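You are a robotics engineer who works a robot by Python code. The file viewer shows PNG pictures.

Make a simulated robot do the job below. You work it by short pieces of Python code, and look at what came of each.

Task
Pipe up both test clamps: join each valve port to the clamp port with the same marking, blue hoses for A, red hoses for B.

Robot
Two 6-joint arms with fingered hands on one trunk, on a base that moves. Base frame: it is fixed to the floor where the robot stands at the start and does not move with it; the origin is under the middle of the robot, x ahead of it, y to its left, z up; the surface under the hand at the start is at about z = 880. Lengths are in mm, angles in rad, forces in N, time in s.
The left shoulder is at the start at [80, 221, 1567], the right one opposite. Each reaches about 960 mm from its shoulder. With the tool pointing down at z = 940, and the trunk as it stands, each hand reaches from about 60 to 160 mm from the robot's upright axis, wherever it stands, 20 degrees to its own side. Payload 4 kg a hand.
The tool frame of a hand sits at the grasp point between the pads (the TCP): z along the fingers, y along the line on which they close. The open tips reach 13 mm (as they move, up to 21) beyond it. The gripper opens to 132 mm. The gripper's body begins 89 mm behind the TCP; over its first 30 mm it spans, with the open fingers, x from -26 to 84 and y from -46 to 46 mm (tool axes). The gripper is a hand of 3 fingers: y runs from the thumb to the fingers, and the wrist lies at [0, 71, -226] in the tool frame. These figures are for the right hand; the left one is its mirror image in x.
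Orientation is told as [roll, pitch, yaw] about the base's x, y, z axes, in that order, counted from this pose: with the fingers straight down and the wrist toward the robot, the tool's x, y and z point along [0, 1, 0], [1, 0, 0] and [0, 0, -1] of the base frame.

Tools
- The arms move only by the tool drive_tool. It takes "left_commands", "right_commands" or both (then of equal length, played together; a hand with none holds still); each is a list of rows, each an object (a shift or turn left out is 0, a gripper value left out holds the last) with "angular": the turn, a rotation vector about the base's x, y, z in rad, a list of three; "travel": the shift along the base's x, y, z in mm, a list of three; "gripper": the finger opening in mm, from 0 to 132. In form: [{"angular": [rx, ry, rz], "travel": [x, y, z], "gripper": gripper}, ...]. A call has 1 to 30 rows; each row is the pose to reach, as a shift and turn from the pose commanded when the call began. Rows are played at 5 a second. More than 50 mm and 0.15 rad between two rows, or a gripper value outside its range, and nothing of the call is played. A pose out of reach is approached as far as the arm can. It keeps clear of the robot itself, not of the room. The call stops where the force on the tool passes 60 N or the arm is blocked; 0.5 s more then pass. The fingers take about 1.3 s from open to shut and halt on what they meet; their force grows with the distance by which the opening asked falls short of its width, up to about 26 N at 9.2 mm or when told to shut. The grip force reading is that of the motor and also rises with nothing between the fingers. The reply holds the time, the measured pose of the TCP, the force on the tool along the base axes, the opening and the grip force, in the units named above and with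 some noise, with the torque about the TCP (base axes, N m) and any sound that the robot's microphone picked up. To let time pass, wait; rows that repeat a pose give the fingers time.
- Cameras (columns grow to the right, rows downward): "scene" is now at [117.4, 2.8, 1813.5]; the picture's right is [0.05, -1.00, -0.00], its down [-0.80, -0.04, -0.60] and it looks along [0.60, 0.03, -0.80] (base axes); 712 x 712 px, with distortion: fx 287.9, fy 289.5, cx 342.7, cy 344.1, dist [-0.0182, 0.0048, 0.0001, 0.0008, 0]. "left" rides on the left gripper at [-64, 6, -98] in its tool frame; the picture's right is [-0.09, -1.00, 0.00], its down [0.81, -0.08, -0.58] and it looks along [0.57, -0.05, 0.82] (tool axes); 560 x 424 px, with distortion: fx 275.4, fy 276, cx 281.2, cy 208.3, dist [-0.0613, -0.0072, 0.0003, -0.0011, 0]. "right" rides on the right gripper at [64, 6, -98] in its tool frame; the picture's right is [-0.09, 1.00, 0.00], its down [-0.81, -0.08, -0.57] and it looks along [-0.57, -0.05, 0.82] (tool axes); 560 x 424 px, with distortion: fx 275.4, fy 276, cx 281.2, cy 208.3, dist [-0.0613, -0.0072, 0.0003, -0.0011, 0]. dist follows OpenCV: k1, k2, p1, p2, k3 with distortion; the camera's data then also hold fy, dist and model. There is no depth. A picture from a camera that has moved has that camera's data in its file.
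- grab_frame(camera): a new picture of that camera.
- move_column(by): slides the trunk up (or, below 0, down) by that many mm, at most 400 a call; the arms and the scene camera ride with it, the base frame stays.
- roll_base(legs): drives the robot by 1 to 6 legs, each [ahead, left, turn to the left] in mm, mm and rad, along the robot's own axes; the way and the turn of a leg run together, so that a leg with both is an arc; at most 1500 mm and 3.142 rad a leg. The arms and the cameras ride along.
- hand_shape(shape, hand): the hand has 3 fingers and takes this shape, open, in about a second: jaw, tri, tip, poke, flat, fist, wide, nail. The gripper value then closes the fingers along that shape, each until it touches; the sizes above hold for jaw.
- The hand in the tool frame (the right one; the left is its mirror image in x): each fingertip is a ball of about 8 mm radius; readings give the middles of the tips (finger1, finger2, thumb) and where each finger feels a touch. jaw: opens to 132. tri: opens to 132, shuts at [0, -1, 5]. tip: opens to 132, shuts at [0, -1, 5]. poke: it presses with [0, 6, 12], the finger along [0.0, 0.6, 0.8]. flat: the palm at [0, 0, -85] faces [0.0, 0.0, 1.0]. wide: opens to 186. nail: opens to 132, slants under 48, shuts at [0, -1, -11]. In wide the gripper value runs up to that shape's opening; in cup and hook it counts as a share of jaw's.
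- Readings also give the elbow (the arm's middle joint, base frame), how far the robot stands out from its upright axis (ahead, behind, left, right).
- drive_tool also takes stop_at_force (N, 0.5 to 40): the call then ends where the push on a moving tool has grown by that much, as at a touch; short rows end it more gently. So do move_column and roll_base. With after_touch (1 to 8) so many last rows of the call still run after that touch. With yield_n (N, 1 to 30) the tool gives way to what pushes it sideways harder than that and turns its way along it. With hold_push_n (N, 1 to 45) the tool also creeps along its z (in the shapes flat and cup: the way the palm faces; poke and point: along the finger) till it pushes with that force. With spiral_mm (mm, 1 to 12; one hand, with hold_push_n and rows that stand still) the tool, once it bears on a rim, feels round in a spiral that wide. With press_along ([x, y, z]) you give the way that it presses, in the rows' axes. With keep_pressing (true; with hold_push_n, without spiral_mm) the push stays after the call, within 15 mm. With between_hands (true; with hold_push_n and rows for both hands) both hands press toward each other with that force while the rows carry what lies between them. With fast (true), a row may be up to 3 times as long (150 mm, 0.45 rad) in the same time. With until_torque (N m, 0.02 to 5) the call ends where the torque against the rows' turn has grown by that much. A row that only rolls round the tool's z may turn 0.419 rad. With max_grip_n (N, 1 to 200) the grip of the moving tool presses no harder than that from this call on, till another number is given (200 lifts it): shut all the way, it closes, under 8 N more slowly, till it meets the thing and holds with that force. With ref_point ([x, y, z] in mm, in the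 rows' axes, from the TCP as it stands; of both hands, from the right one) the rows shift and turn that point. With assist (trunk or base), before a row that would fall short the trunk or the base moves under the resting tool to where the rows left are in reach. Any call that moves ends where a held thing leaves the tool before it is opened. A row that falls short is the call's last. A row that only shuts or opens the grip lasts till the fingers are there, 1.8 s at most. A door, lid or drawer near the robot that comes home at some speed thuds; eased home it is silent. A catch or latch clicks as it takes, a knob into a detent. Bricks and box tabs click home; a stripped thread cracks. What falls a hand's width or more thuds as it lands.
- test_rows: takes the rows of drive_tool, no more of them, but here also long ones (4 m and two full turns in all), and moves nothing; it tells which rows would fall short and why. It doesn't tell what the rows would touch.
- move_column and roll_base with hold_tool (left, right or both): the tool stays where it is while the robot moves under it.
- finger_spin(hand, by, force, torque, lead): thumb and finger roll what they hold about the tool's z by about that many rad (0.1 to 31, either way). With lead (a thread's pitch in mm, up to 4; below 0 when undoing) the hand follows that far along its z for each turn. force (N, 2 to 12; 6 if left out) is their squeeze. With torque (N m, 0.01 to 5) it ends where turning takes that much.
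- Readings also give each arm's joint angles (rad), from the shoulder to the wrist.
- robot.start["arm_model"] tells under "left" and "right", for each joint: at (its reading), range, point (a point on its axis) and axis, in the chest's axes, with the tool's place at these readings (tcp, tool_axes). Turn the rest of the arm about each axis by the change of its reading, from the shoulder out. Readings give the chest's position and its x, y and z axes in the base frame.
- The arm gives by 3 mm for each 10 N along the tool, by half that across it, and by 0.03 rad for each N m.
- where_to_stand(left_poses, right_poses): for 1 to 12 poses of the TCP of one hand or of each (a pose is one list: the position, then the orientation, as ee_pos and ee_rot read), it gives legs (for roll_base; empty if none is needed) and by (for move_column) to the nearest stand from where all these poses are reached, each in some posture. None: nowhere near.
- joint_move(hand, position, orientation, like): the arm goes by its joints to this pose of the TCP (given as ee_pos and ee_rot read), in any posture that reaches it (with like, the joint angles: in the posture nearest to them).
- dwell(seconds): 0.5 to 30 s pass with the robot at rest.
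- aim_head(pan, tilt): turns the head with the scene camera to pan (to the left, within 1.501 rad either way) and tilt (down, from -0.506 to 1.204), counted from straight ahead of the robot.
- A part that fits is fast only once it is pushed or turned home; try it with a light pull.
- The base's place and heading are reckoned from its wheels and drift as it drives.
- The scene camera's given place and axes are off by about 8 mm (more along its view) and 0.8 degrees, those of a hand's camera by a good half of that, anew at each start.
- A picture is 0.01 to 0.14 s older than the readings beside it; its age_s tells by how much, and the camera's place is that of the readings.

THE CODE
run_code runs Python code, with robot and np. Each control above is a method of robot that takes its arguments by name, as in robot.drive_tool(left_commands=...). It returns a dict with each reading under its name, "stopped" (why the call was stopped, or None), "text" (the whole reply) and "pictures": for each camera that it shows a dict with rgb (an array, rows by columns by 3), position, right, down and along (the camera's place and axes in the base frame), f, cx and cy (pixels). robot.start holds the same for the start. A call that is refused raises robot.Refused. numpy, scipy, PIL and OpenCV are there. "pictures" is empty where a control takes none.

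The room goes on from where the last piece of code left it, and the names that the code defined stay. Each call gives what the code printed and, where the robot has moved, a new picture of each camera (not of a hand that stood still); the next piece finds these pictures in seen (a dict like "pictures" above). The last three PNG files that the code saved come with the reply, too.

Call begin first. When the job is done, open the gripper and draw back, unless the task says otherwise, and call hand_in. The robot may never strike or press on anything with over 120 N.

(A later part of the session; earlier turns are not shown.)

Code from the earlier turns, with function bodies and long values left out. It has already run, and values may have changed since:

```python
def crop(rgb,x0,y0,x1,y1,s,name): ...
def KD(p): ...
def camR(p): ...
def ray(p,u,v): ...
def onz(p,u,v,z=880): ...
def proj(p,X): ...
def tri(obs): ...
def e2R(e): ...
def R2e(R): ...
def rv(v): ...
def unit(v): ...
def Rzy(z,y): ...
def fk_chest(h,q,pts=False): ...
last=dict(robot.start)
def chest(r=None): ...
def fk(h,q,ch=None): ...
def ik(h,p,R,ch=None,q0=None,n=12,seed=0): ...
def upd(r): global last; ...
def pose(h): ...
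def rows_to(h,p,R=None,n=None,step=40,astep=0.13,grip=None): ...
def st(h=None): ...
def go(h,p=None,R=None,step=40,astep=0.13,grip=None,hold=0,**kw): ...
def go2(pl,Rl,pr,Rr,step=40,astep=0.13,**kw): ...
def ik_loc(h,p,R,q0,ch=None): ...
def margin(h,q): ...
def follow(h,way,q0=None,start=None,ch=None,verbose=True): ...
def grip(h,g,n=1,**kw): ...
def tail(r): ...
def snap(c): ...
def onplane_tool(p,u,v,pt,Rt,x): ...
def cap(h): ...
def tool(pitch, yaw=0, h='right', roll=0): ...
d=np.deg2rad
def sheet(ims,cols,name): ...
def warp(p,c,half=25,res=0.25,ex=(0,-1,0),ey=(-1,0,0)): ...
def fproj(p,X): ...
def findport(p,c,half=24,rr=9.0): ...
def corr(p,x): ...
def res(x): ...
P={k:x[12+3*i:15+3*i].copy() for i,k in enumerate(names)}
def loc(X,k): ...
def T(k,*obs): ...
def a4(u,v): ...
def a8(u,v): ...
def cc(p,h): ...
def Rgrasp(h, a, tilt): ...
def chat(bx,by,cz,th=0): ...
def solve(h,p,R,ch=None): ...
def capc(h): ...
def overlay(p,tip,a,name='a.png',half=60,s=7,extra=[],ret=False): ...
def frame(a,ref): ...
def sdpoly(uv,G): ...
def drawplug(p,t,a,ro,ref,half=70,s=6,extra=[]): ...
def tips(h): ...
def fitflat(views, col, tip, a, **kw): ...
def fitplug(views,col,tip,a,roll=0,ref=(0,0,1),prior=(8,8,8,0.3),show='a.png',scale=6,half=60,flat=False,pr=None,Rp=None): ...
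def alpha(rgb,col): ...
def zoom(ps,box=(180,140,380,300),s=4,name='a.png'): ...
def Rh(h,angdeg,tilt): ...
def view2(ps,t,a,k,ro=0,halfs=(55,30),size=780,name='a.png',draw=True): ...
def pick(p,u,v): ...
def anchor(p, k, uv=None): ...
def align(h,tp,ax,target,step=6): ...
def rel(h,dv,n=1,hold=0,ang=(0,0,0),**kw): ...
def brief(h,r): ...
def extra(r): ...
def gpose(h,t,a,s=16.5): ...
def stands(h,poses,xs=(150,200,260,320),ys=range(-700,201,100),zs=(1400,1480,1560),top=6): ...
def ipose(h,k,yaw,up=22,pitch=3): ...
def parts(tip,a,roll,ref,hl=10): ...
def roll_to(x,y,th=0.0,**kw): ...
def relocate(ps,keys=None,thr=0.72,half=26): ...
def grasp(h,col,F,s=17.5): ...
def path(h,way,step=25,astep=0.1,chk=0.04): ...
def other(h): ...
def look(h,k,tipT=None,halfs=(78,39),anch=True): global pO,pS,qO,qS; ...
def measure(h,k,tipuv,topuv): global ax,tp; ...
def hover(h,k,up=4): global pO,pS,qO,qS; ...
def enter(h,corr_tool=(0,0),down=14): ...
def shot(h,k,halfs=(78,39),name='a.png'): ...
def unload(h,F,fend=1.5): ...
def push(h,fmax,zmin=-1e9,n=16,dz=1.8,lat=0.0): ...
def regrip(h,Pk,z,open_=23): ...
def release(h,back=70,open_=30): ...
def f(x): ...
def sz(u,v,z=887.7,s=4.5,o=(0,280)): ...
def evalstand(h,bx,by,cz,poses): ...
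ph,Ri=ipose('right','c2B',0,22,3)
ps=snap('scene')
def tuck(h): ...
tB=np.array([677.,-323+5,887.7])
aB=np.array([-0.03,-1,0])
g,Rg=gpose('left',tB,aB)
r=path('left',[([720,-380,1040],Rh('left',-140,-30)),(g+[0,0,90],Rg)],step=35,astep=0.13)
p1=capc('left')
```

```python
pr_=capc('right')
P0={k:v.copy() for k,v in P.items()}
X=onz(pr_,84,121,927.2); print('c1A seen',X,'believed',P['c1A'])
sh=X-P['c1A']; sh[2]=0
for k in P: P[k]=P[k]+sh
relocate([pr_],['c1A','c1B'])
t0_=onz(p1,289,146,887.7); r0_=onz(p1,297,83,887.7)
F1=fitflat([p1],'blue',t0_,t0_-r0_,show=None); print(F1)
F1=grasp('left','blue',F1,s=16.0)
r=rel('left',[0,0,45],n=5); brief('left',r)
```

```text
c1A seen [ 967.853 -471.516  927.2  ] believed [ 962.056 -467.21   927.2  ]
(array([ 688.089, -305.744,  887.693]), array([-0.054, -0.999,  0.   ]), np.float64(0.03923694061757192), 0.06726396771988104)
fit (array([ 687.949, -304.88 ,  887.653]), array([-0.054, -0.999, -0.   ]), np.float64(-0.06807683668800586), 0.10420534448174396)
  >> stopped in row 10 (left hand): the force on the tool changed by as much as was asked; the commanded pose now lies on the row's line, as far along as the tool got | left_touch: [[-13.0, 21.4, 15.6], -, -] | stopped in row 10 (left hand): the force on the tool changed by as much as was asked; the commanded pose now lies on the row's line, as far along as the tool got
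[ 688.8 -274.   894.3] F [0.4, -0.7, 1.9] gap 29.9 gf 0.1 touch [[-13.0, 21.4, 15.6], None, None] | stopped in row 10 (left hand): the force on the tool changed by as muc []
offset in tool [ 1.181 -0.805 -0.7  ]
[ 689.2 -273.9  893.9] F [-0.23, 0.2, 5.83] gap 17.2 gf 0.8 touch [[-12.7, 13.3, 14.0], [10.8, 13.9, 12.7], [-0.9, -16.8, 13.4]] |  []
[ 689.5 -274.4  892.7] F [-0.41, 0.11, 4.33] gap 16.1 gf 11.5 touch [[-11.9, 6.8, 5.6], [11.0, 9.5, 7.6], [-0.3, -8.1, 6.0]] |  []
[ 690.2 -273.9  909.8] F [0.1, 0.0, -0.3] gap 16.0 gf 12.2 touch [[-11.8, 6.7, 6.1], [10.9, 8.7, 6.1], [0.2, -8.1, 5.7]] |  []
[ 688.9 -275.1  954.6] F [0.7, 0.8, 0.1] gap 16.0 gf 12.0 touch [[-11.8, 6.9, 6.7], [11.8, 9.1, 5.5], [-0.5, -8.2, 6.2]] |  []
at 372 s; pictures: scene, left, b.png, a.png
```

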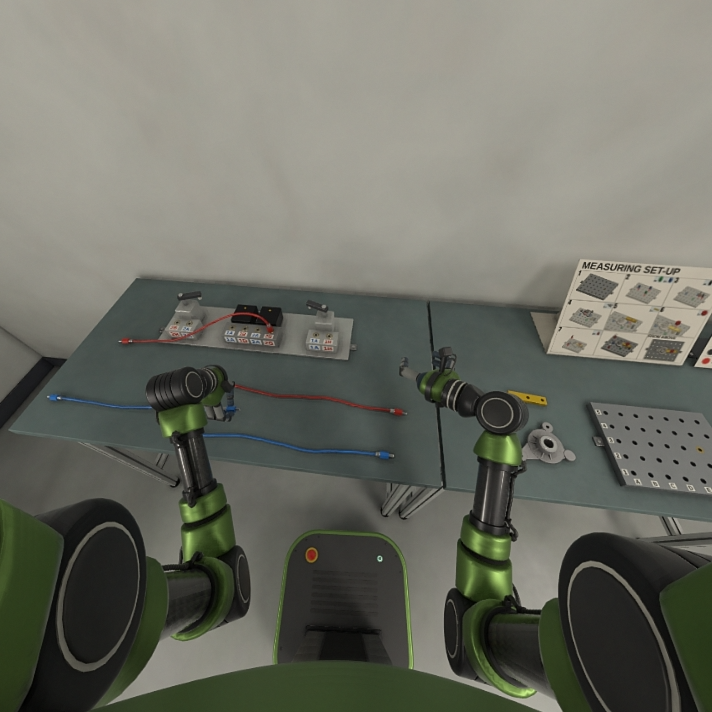

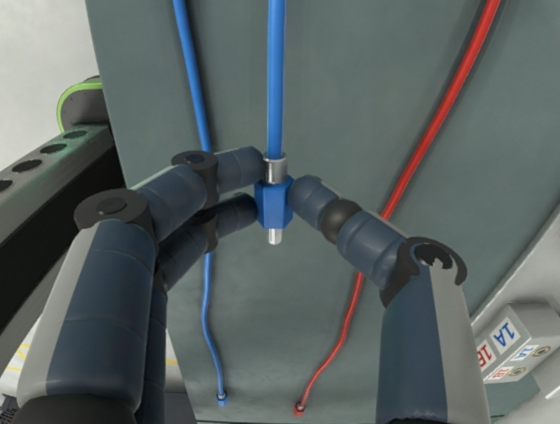

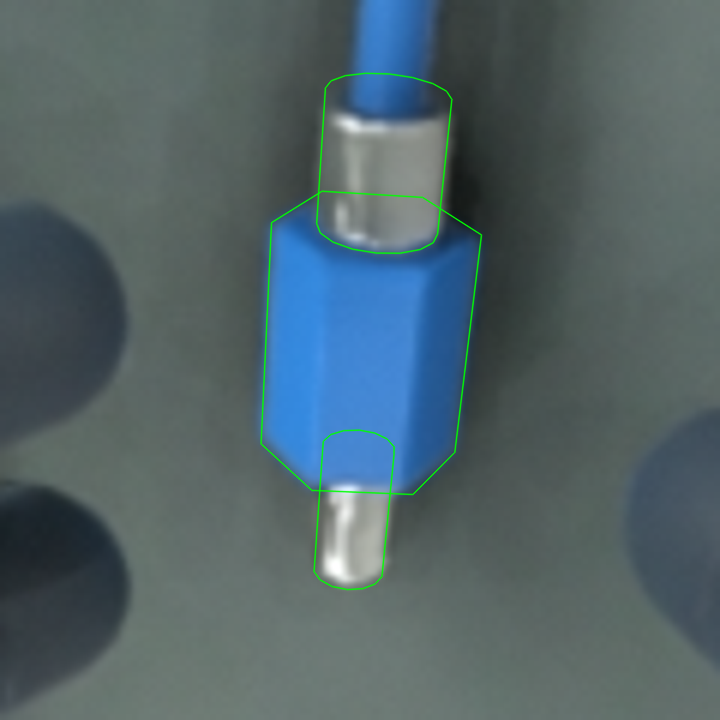

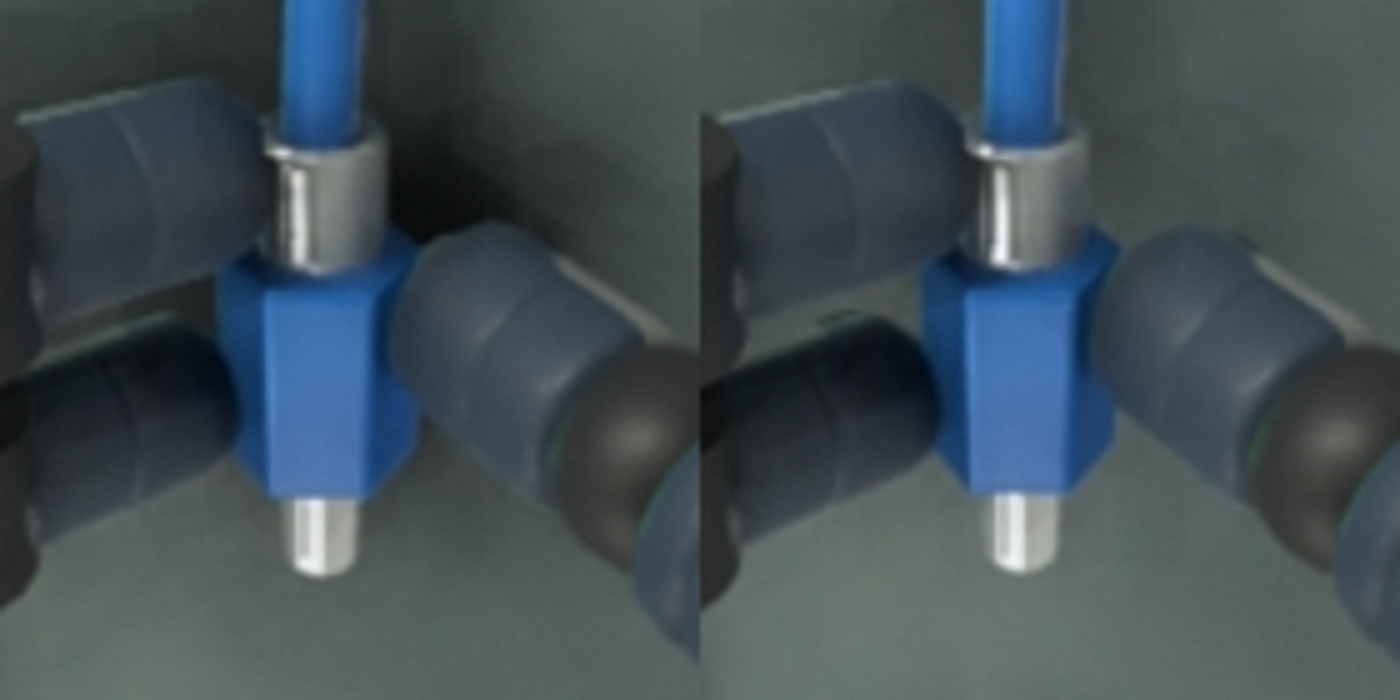

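```python
r=path('left',[([720,-280,965],Rh('left',-118,-18))],step=20)
```

```text
left [ 720. -280.  965.] q [ 0.223 -0.112  0.     2.256  0.259 -1.434  2.353] margin 0.31 err 0.0 maxstep 0.11
[ 720.7 -280.5  965.5] F [-1.4, 0.9, -0.9] gap 16.0 gf 12.2 touch [[-11.5, 6.9, 6.3], [11.2, 9.6, 6.4], [-0.2, -8.2, 6.2]] |  []
at 374 s; pictures: scene, left
```

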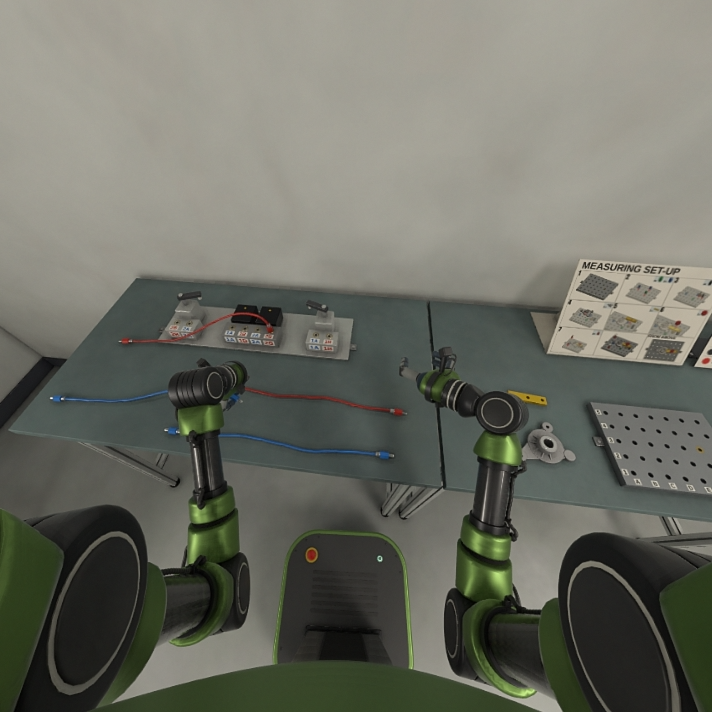

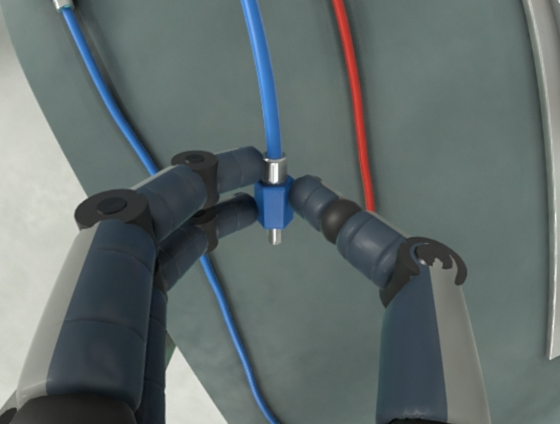

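```python
ph,Ri=ipose('left','v2A',-18,20,3); print(ph)
r=path('left',[([820,-380,995],Rh('left',-130,-45)),([860,-400,1005],Rh('left',-170,-75)),([885,-290,1000],Ri)],step=25)
```

```text
[ 973.37  -272.936  980.362]
left [ 820. -380.  995.] q [-0.242 -0.043  0.     2.104 -0.212 -1.087  2.364] margin 0.32 err 0.0 maxstep 0.14
left [ 860. -400. 1005.] q [ 0.025 -0.205  0.     1.989  0.973 -0.716  0.772] margin 0.45 err 0.0 maxstep 0.36
left [ 885. -290. 1000.] q [ 0.543  0.127  0.     1.485  1.529 -1.579  0.076] margin 0.43 err 0.0 maxstep 0.28
STOP stopped in row 7 (left hand): the held thing left the tool; the commanded pose is now the measured one
[ 840.1 -389.4  998.4] F [0.1, 0.6, 1.1] gap 0.0 gf 2.9 touch None | stopped in row 7 (left hand): the held thing left the tool; the comman []
at 378 s; pictures: scene, left
```

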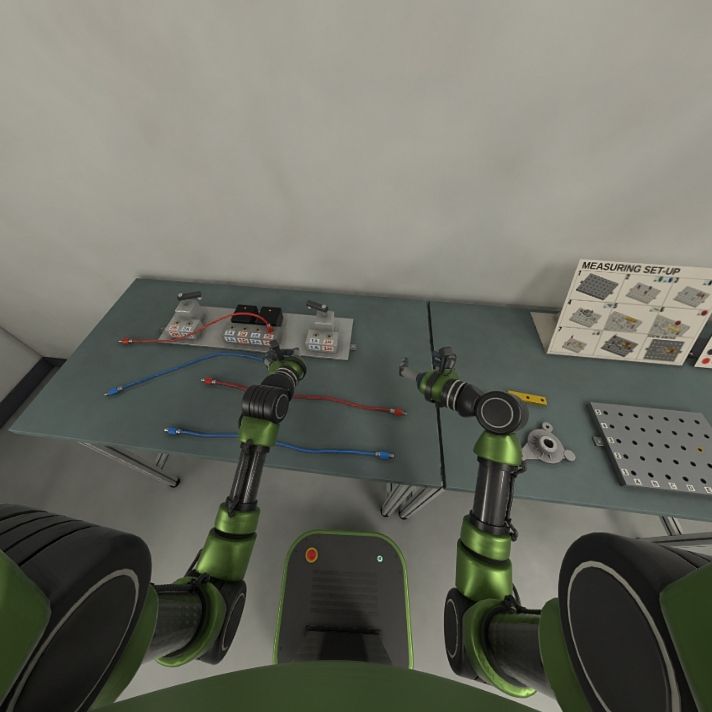

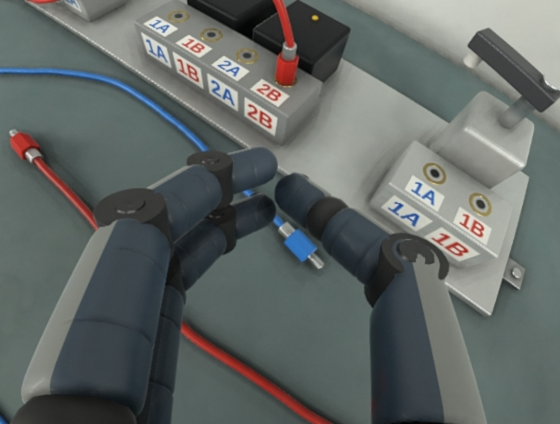

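```python
p1=capc('left'); relocate([p1],['v1A','v1B','v2A','c1A','c1B'])
t0_=onz(p1,322,267,887.7); r0_=onz(p1,281,227,887.7)
F1=fitflat([p1],'blue',t0_,t0_-r0_,show=None); ang=np.degrees(np.arctan2(F1[1][1],F1[1][0])); print(F1,ang)
g,Rg=gpose('left',*F1[:2]); grip('left',40)
r=path('left',[(g+[0,0,80],Rg)],step=35,astep=0.13)
def grasp(h,col,F,s=16.0,press=2.5,force=12):
    g,Rg=gpose(h,F[0],F[1],s)
    r=go(h,g+[0,0,30],Rg,grip=36,step=20)
    p=capc(h); F=fitflat([p],col,F[0],F[1],show='b.png'); print('fit',F)
    assert F[3]<0.2
    g,Rg=gpose(h,F[0],F[1],s)
    r=go(h,g+[0,0,8],Rg,grip=28,step=12)
    rows=rows_to(h,g+[0,0,-7],Rg,step=1.3); r=upd(robot.drive_tool(**{h+'_commands':rows},stop_at_force=3)); brief(h,r); print(last[h+'_fingertips'])
    e=Rg.T@(g-pose(h)[0]); print('offset in tool',e)
    r=upd(robot.drive_tool(**{h+'_commands':[{'gripper':22}]*3},hold_push_n=press)); brief(h,r); print(last[h+'_fingertips'])
    r=upd(robot.drive_tool(**{h+'_commands':[{'gripper':0}]*4},max_grip_n=force,hold_push_n=press)); brief(h,r); print(last[h+'_fingertips'])
    a1=snap(h)
    r=rel(h,[0,0,18],n=4); brief(h,r); extra(r); a2=snap(h); print(last[h+'_fingertips'])
    zoom([a1,a2],box=(210,130,350,270),s=5)
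    return F
F1=grasp('left','blue',F1,s=16.5,press=2.5)
```

```text
v1B 0.83 [-1.25  2.5   0.  ]
   v2A 0.87 [-0.5   2.25  0.  ]
   c1A 0.91 [3.25 0.5  0.  ]
   c1B 0.92 [4. 0. 0.]
shift [1.375 1.375 0.   ]
(array([ 862.041, -432.559,  887.695]), array([-0.23 , -0.973, -0.   ]), np.float64(-0.15596257117966314), 0.0963535773100441) -103.26968962580679
  >> None | left_mean force: [-0.17, -0.16, 0.05] | right_mean force: [-0.09, -0.24, -0.19]
left [ 868.973 -403.165  975.   ] q [-0.031  0.326  0.     1.776  0.143 -1.42   2.949] margin 0.05 err 0.0 maxstep 0.19
[ 868.6 -403.   976.3] F [0.3, 0.4, 0.0] gap 39.2 gf 0.1 touch None |  []
fit (array([ 861.946, -434.236,  887.656]), array([-0.249, -0.968, -0.   ]), np.float64(-0.05660265901207062), 0.1206412089141066)
[ 869.2 -404.3  894.9] F [0.4, 0.1, 0.5] gap 27.1 gf 0.2 touch None | stopped in row 12 (left hand): the force on the tool changed by as muc []
[[-12.3, 21.7, 5.3], [12.3, 21.9, 5.3], [0.4, -23.0, 4.1]]
offset in tool [ 0.599 -0.442 -0.1  ]
[ 869.4 -404.5  894.9] F [-0.05, -0.68, 1.24] gap 21.7 gf 0.1 touch [[-12.8, 17.6, 16.0], [10.3, 18.6, 15.2], [-0.1, -21.6, 14.3]] | stopped in row 3 (left hand): the held thing left the tool; the comman []
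[[-12.1, 18.8, 4.9], [11.8, 19.2, 4.9], [1.0, -20.5, 4.4]]
[ 870.8 -406.1  894.9] F [0.18, -0.05, 2.66] gap 11.1 gf 12.6 touch [[-11.6, 5.9, 7.3], [11.5, 7.8, 7.3], [0.0, -8.3, 6.8]] |  []
[[-11.9, 12.3, 4.8], [12.4, 14.1, 4.7], [-0.7, -14.9, 4.3]]
[ 869.7 -405.2  911.2] F [-0.5, -0.4, -0.2] gap 11.0 gf 11.9 touch [[-11.3, 5.9, 5.8], [10.6, 7.7, 6.2], [-0.2, -9.5, 6.8]] |  []
[[-11.4, 11.9, 4.8], [12.0, 14.4, 6.1], [-0.7, -14.9, 4.3]]
at 392 s; pictures: scene, left, b.png, a.png
```

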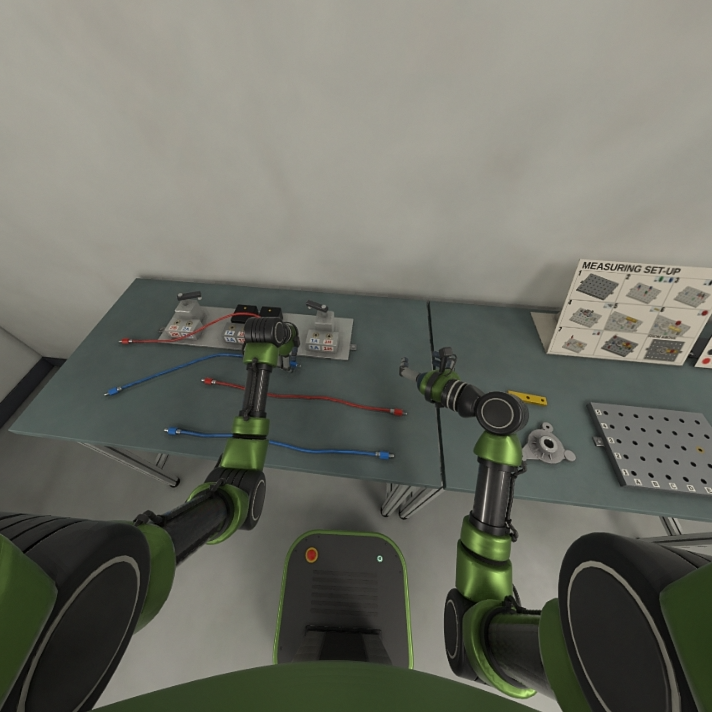

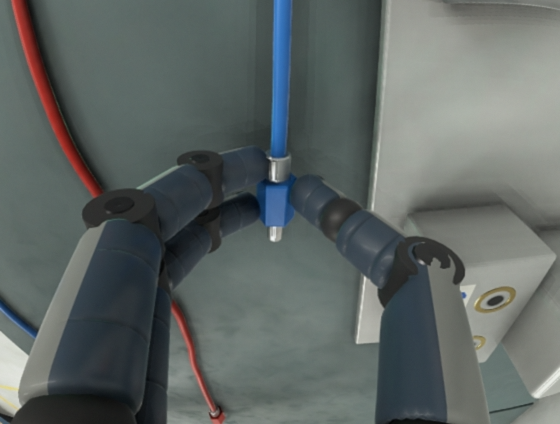

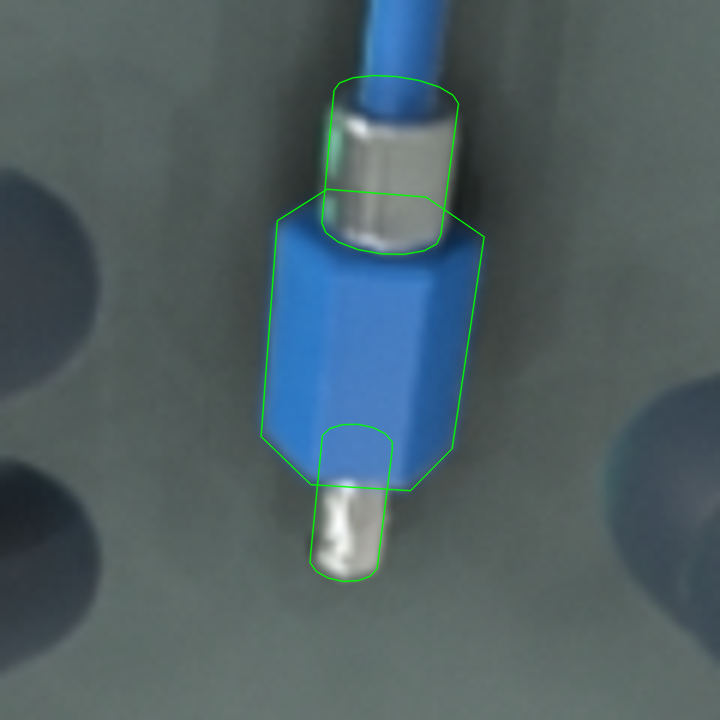

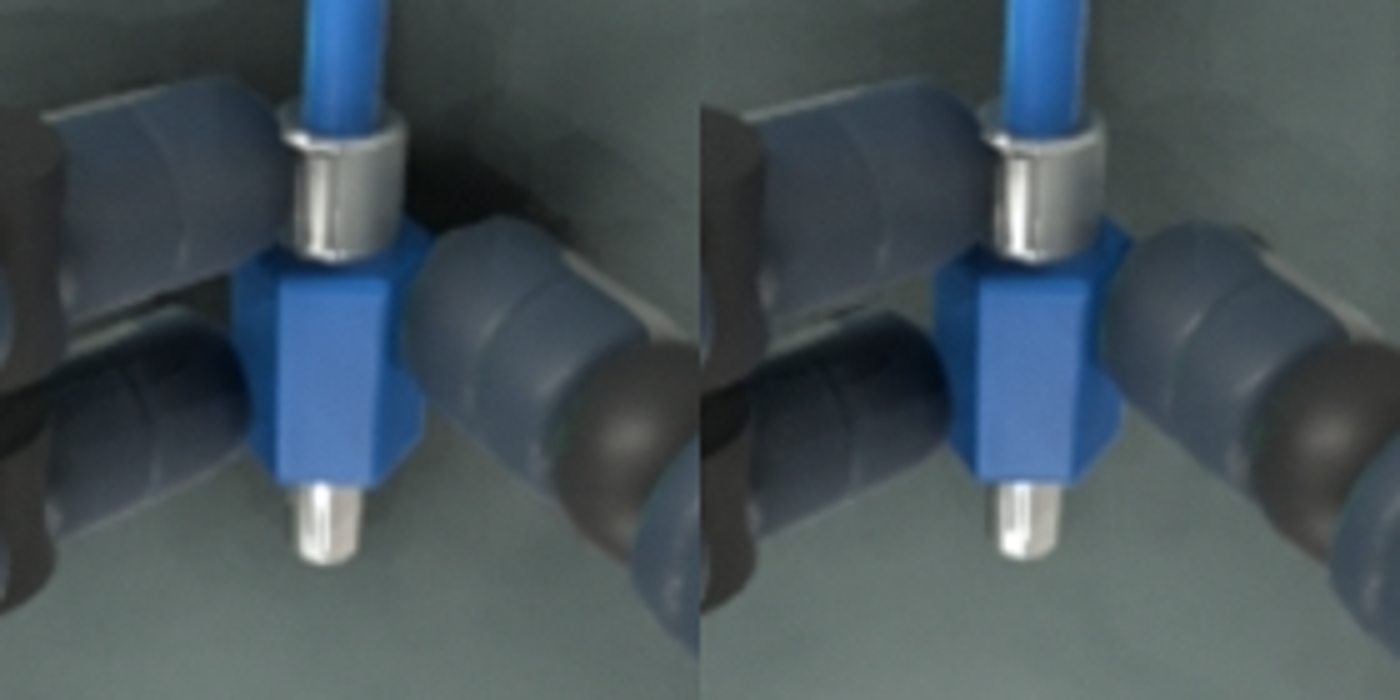

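```python
def Rlm(h,R0_,lam,mu):
    # roll about the plug axis so the fingers rise toward the thumb's side, then turn about tool z so the plug points down
    sx=1 if h=='left' else -1
    best=None
    for s1 in (1,-1):
        R=R0_@rv([s1*d(lam),0,0])
        if (R[:,2]@-R0_[:,1])>=0: break
    for s2 in (1,-1):
        R2=R@rv([0,0,s2*d(mu)])
        if best is None or (sx*R2[:,0])[2]<best[0]: best=((sx*R2[:,0])[2],R2)
    return best[1]
def carry(h,way,step=15,astep=0.08,chk=0.03,fmin=9):
    o=follow(h,way); assert min(x[1] for x in o)>chk and max(x[2] for x in o)<1,'path'
    ims=[]
    for w in way:
        rows=rows_to(h,w[0],w[1],step=step,astep=astep); assert len(rows)<=30
        r=upd(robot.drive_tool(**{h+'_commands':rows})); extra(r); brief(h,r); ims.append(snap(h))
        if r['stopped'] or last[h+'_grip_force']<fmin: print('HALT'); break
    zoom(ims,box=(220,120,340,260),s=min(4,1600/(120*len(ims))),name='c.png'); return r
Rc=pose('left')[1]
way=[([868,-395,935],Rlm('left',Rc,25,3)),([868,-375,960],Rlm('left',Rc,48,22)),([870,-345,980],Rlm('left',Rc,66,50)),([880,-310,990],Rlm('left',Rc,85,88))]
for p_,R_ in way: print('wrist',p_+R_@[0,71,-226],'plug dir',R_[:,0],'hand dir',R_[:,2])
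o=follow('left',way)
```

```text
wrist [ 714.353 -351.67  1110.02 ] plug dir [-0.295 -0.955 -0.022] hand dir [ 0.408 -0.105 -0.907]
wrist [ 669.395 -296.489 1062.514] plug dir [-0.474 -0.836 -0.278] hand dir [ 0.719 -0.185 -0.67 ]
wrist [ 665.649 -236.317 1030.455] plug dir [-0.462 -0.545 -0.7  ] hand dir [ 0.884 -0.227 -0.408]
wrist [ 679.42  -185.18  1007.454] plug dir [-0.094 -0.012 -0.996] hand dir [ 0.965 -0.248 -0.088]
left [ 868. -395.  935.] q [ 0.059  0.036  0.     1.881  0.443 -0.864  2.655] margin 0.15 err 0.0 maxstep 0.14
left [ 868. -375.  960.] q [ 0.226 -0.079  0.     1.867  1.243 -0.794  1.673] margin 0.56 err 0.0 maxstep 0.27
left [ 870. -345.  980.] q [ 0.389 -0.042  0.     1.735  1.588 -1.173  0.901] margin 0.72 err 0.0 maxstep 0.23
left [ 880. -310.  990.] q [ 0.492  0.054  0.     1.562  1.519 -1.466  0.134] margin 0.54 err 0.0 maxstep 0.16
at 392 s; pictures: none, as the robot has not moved
```

```python
r=carry('left',way)
```

```text
left [ 868. -395.  935.] q [ 0.059  0.036  0.     1.881  0.443 -0.864  2.655] margin 0.15 err 0.0 maxstep 0.14
left [ 868. -375.  960.] q [ 0.226 -0.079  0.     1.867  1.243 -0.794  1.673] margin 0.56 err 0.0 maxstep 0.27
left [ 870. -345.  980.] q [ 0.389 -0.042  0.     1.735  1.588 -1.173  0.901] margin 0.72 err 0.0 maxstep 0.23
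left [ 880. -310.  990.] q [ 0.492  0.054  0.     1.562  1.519 -1.466  0.134] margin 0.54 err 0.0 maxstep 0.16
[ 869.  -394.8  936.3] F [-0.6, -0.1, -0.6] gap 11.0 gf 11.9 touch [[-11.6, 6.4, 6.0], [10.6, 8.2, 7.7], [0.2, -8.7, 7.5]] |  []
[ 868.3 -375.6  959.9] F [0.1, 0.7, -0.6] gap 11.1 gf 12.0 touch [[-11.8, 5.8, 6.3], [11.3, 7.9, 7.4], [-0.5, -8.9, 7.0]] |  []
[ 869.  -344.8  981.1] F [-0.4, -0.1, -0.5] gap 11.2 gf 12.1 touch [[-11.8, 5.5, 6.8], [10.8, 8.1, 8.4], [-0.5, -9.2, 6.7]] |  []
[ 879.7 -310.8  988.5] F [0.2, 0.1, -0.6] gap 11.0 gf 12.2 touch [[-11.0, 5.9, 5.3], [10.9, 6.3, 8.0], [0.6, -8.9, 7.2]] |  []
at 401 s; pictures: scene, left, c.png
```

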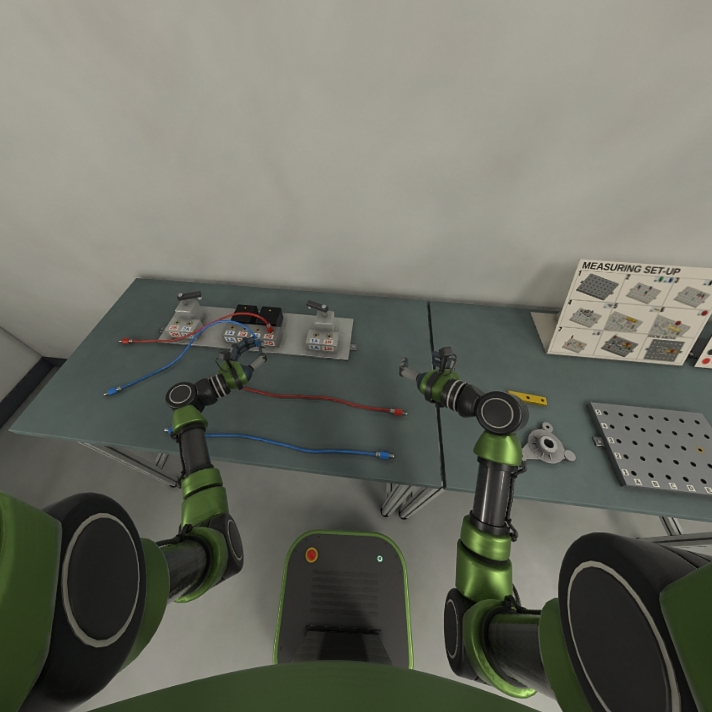

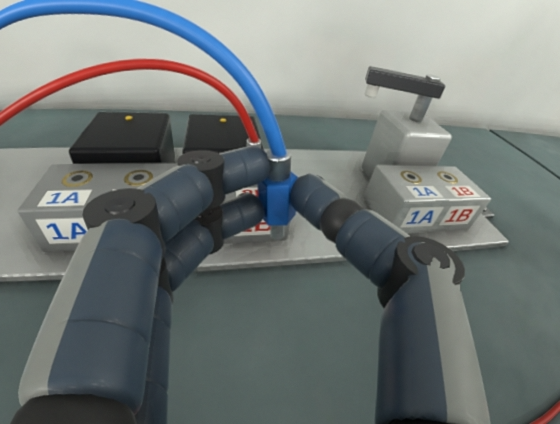

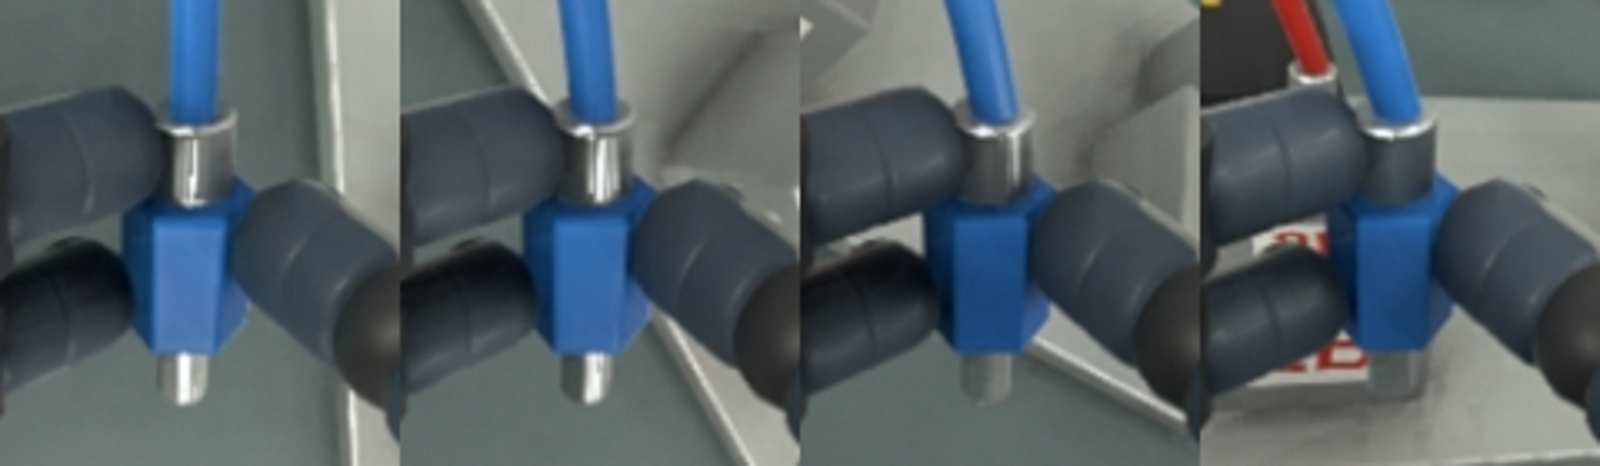

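```python
r=path('right',[([840,-650,1030],tool(d(12),d(40))),([885,-440,990],tool(d(2),d(52)))],step=40,astep=0.13,chk=0.03); grip('right',100)
ph,Ri=ipose('left','v2A',-20,14,4); print(ph)
r=carry('left',[([925,ph[1]+15,978],Ri),(ph,Ri)],step=12)
look('left','v2A')
```

```text
right [ 840. -650. 1030.] q [ 0.082 -0.004  0.     1.824  1.391 -1.512  0.401] margin 0.31 err 0.0 maxstep 0.14
right [ 885. -440.  990.] q [-0.316  0.311  0.     1.192  1.565 -1.268 -0.039] margin 0.56 err 0.0 maxstep 0.17
[ 882.5 -439.7  989.7] F [-0.1, 0.3, 0.1] gap 59.3 gf 0.1 touch None |  []
  >> None | left_mean force: [-0.02, -0.23, -0.55] | left_touch: [[-12.2, 5.7, 5.6], [11.6, 6.4, 7.8], [0.6, -9.0, 6.8]] | right_mean force: [-0.06, -0.08, 0.18]
[ 975.386 -271.448  974.519]
left [ 925.    -256.448  978.   ] q [ 0.566  0.309  0.     1.192  1.511 -1.632 -0.028] margin 0.38 err 0.0 maxstep 0.20
left [ 975.386 -271.448  974.519] q [ 0.489  0.43   0.     1.     1.518 -1.551 -0.095] margin 0.42 err 0.0 maxstep 0.10
[ 924.6 -255.4  979.3] F [0.7, -0.5, -0.4] gap 10.6 gf 11.4 touch [[-12.1, 5.0, 6.3], [10.7, 6.9, 8.0], [0.2, -8.7, 6.3]] |  []
[ 977.  -271.5  973.2] F [-0.5, 0.4, 0.2] gap 10.3 gf 11.7 touch [[-11.7, 5.2, 6.9], [10.9, 7.2, 7.7], [0.2, -8.2, 6.6]] |  []
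port 0.94 [-1.75 -1.5   0.  ]
port 0.55 [-1.   2.5  0. ]
at 411 s; pictures: scene, right, left, c.png, b.png, a.png
```

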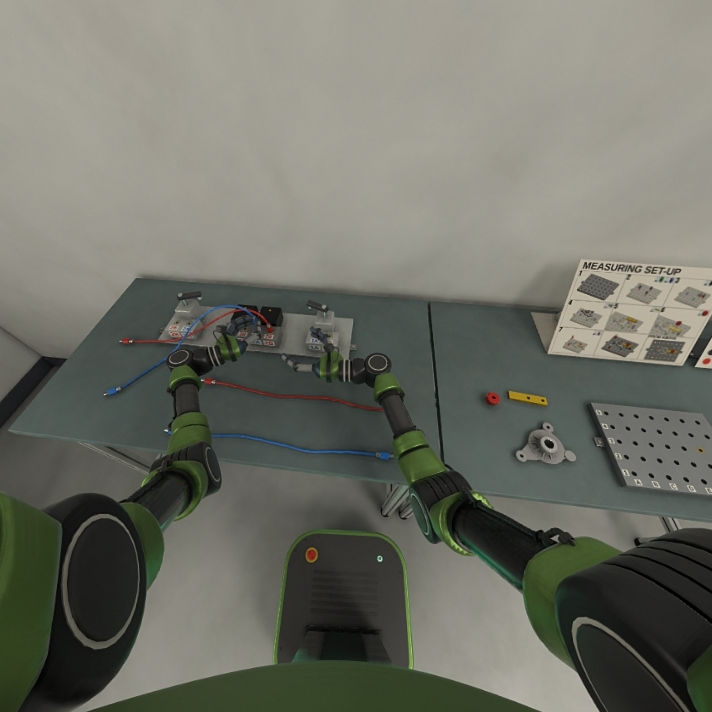

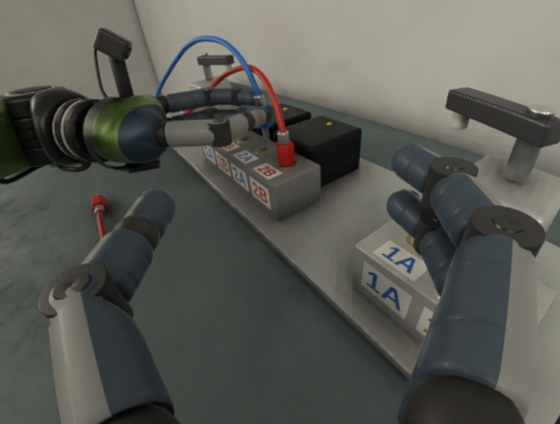

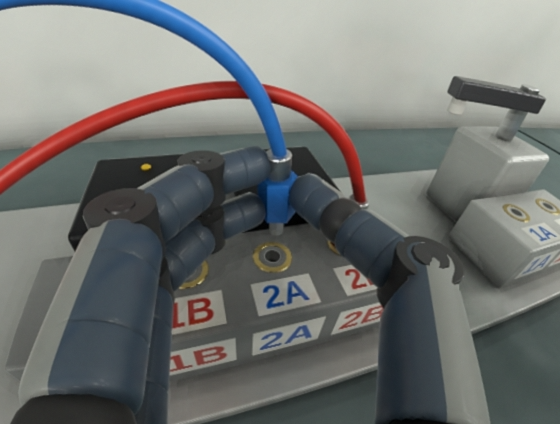

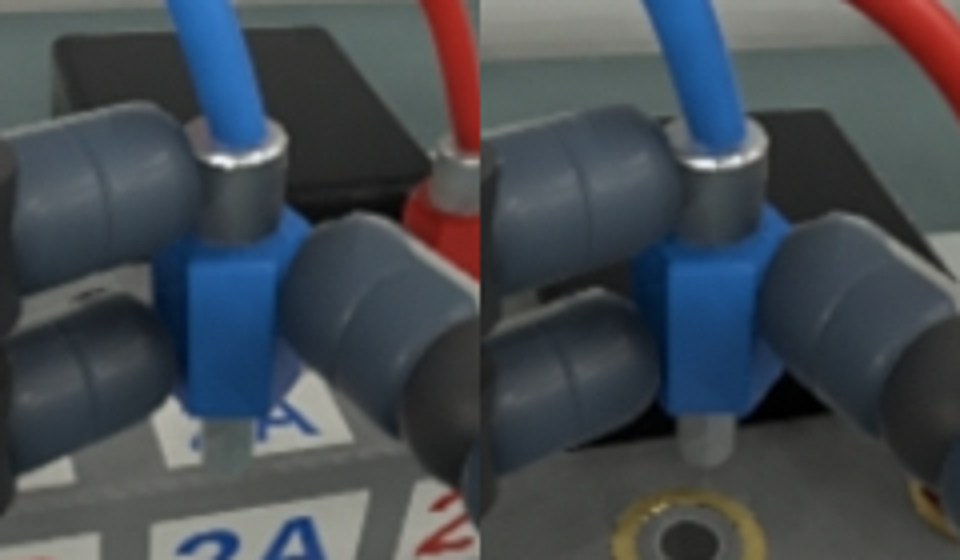

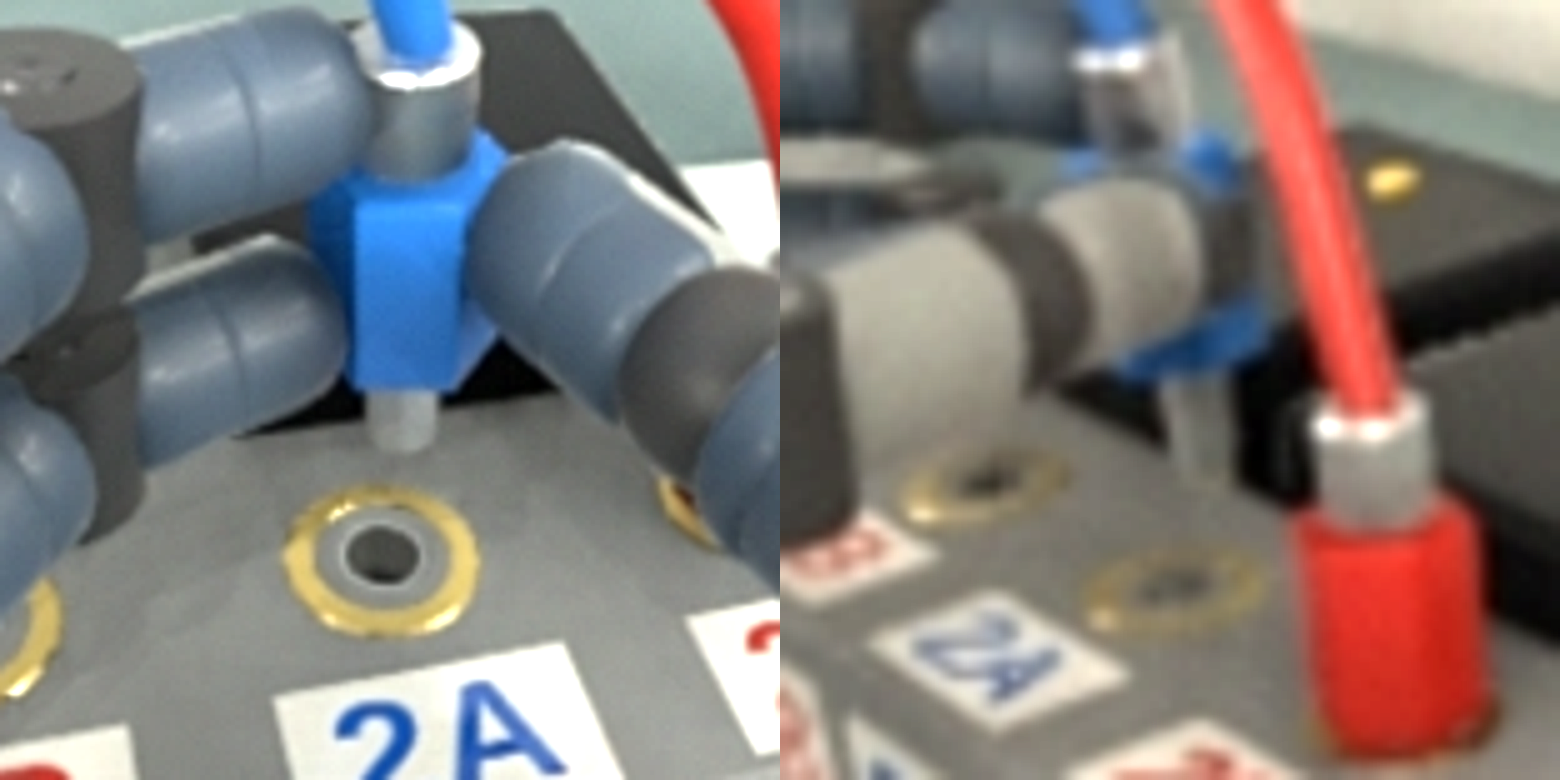

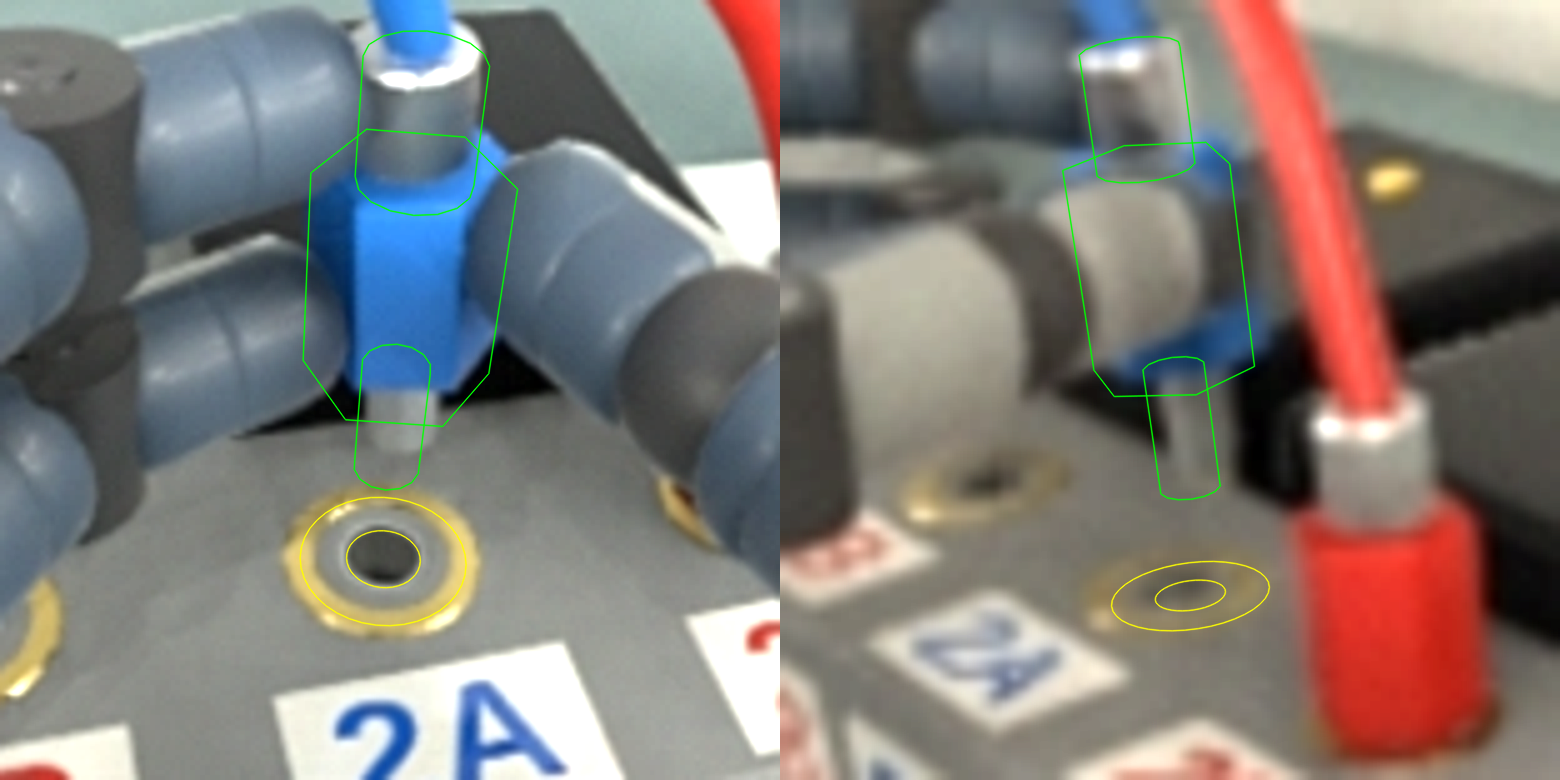

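```python
def reanchor(which,k,u,v):
    global qO,qS
    q=qO if which=='O' else qS; _,uu,vv=pick(q,u,v); q2=anchor(q,k,(uu,vv))
    if which=='O': qO=q2
    else: qS=q2
reanchor('S','v2A',1174,589)
measure('left','v2A',[(402,436),(1203,486)],[(417,52),(1124,48)])
hover('left','v2A')
```

```text
tip-port [ 4.587 -2.773 12.313] [0.8, 0.8] len 46.8 [0.4, 0.4] axis [ 0.02  -0.06  -0.998] tool [31.792 -1.631 14.404] [ 0.992 -0.051  0.112]
  >> None | left_touch: [[-12.3, 5.0, 6.3], [11.1, 7.0, 7.5], [-0.4, -8.1, 7.0]]
[ 972.6 -270.4  966.6] F [-0.1, 0.3, -1.1] gap 10.4 gf 12.3 touch [[-12.3, 5.0, 6.3], [11.1, 7.0, 7.5], [-0.4, -8.1, 7.0]] |  []
port 0.81 [-2.  -2.5  0. ]
port 0.51 [-1.    2.75  0.  ]
at 413 s; pictures: scene, left, b.png, a.png
```

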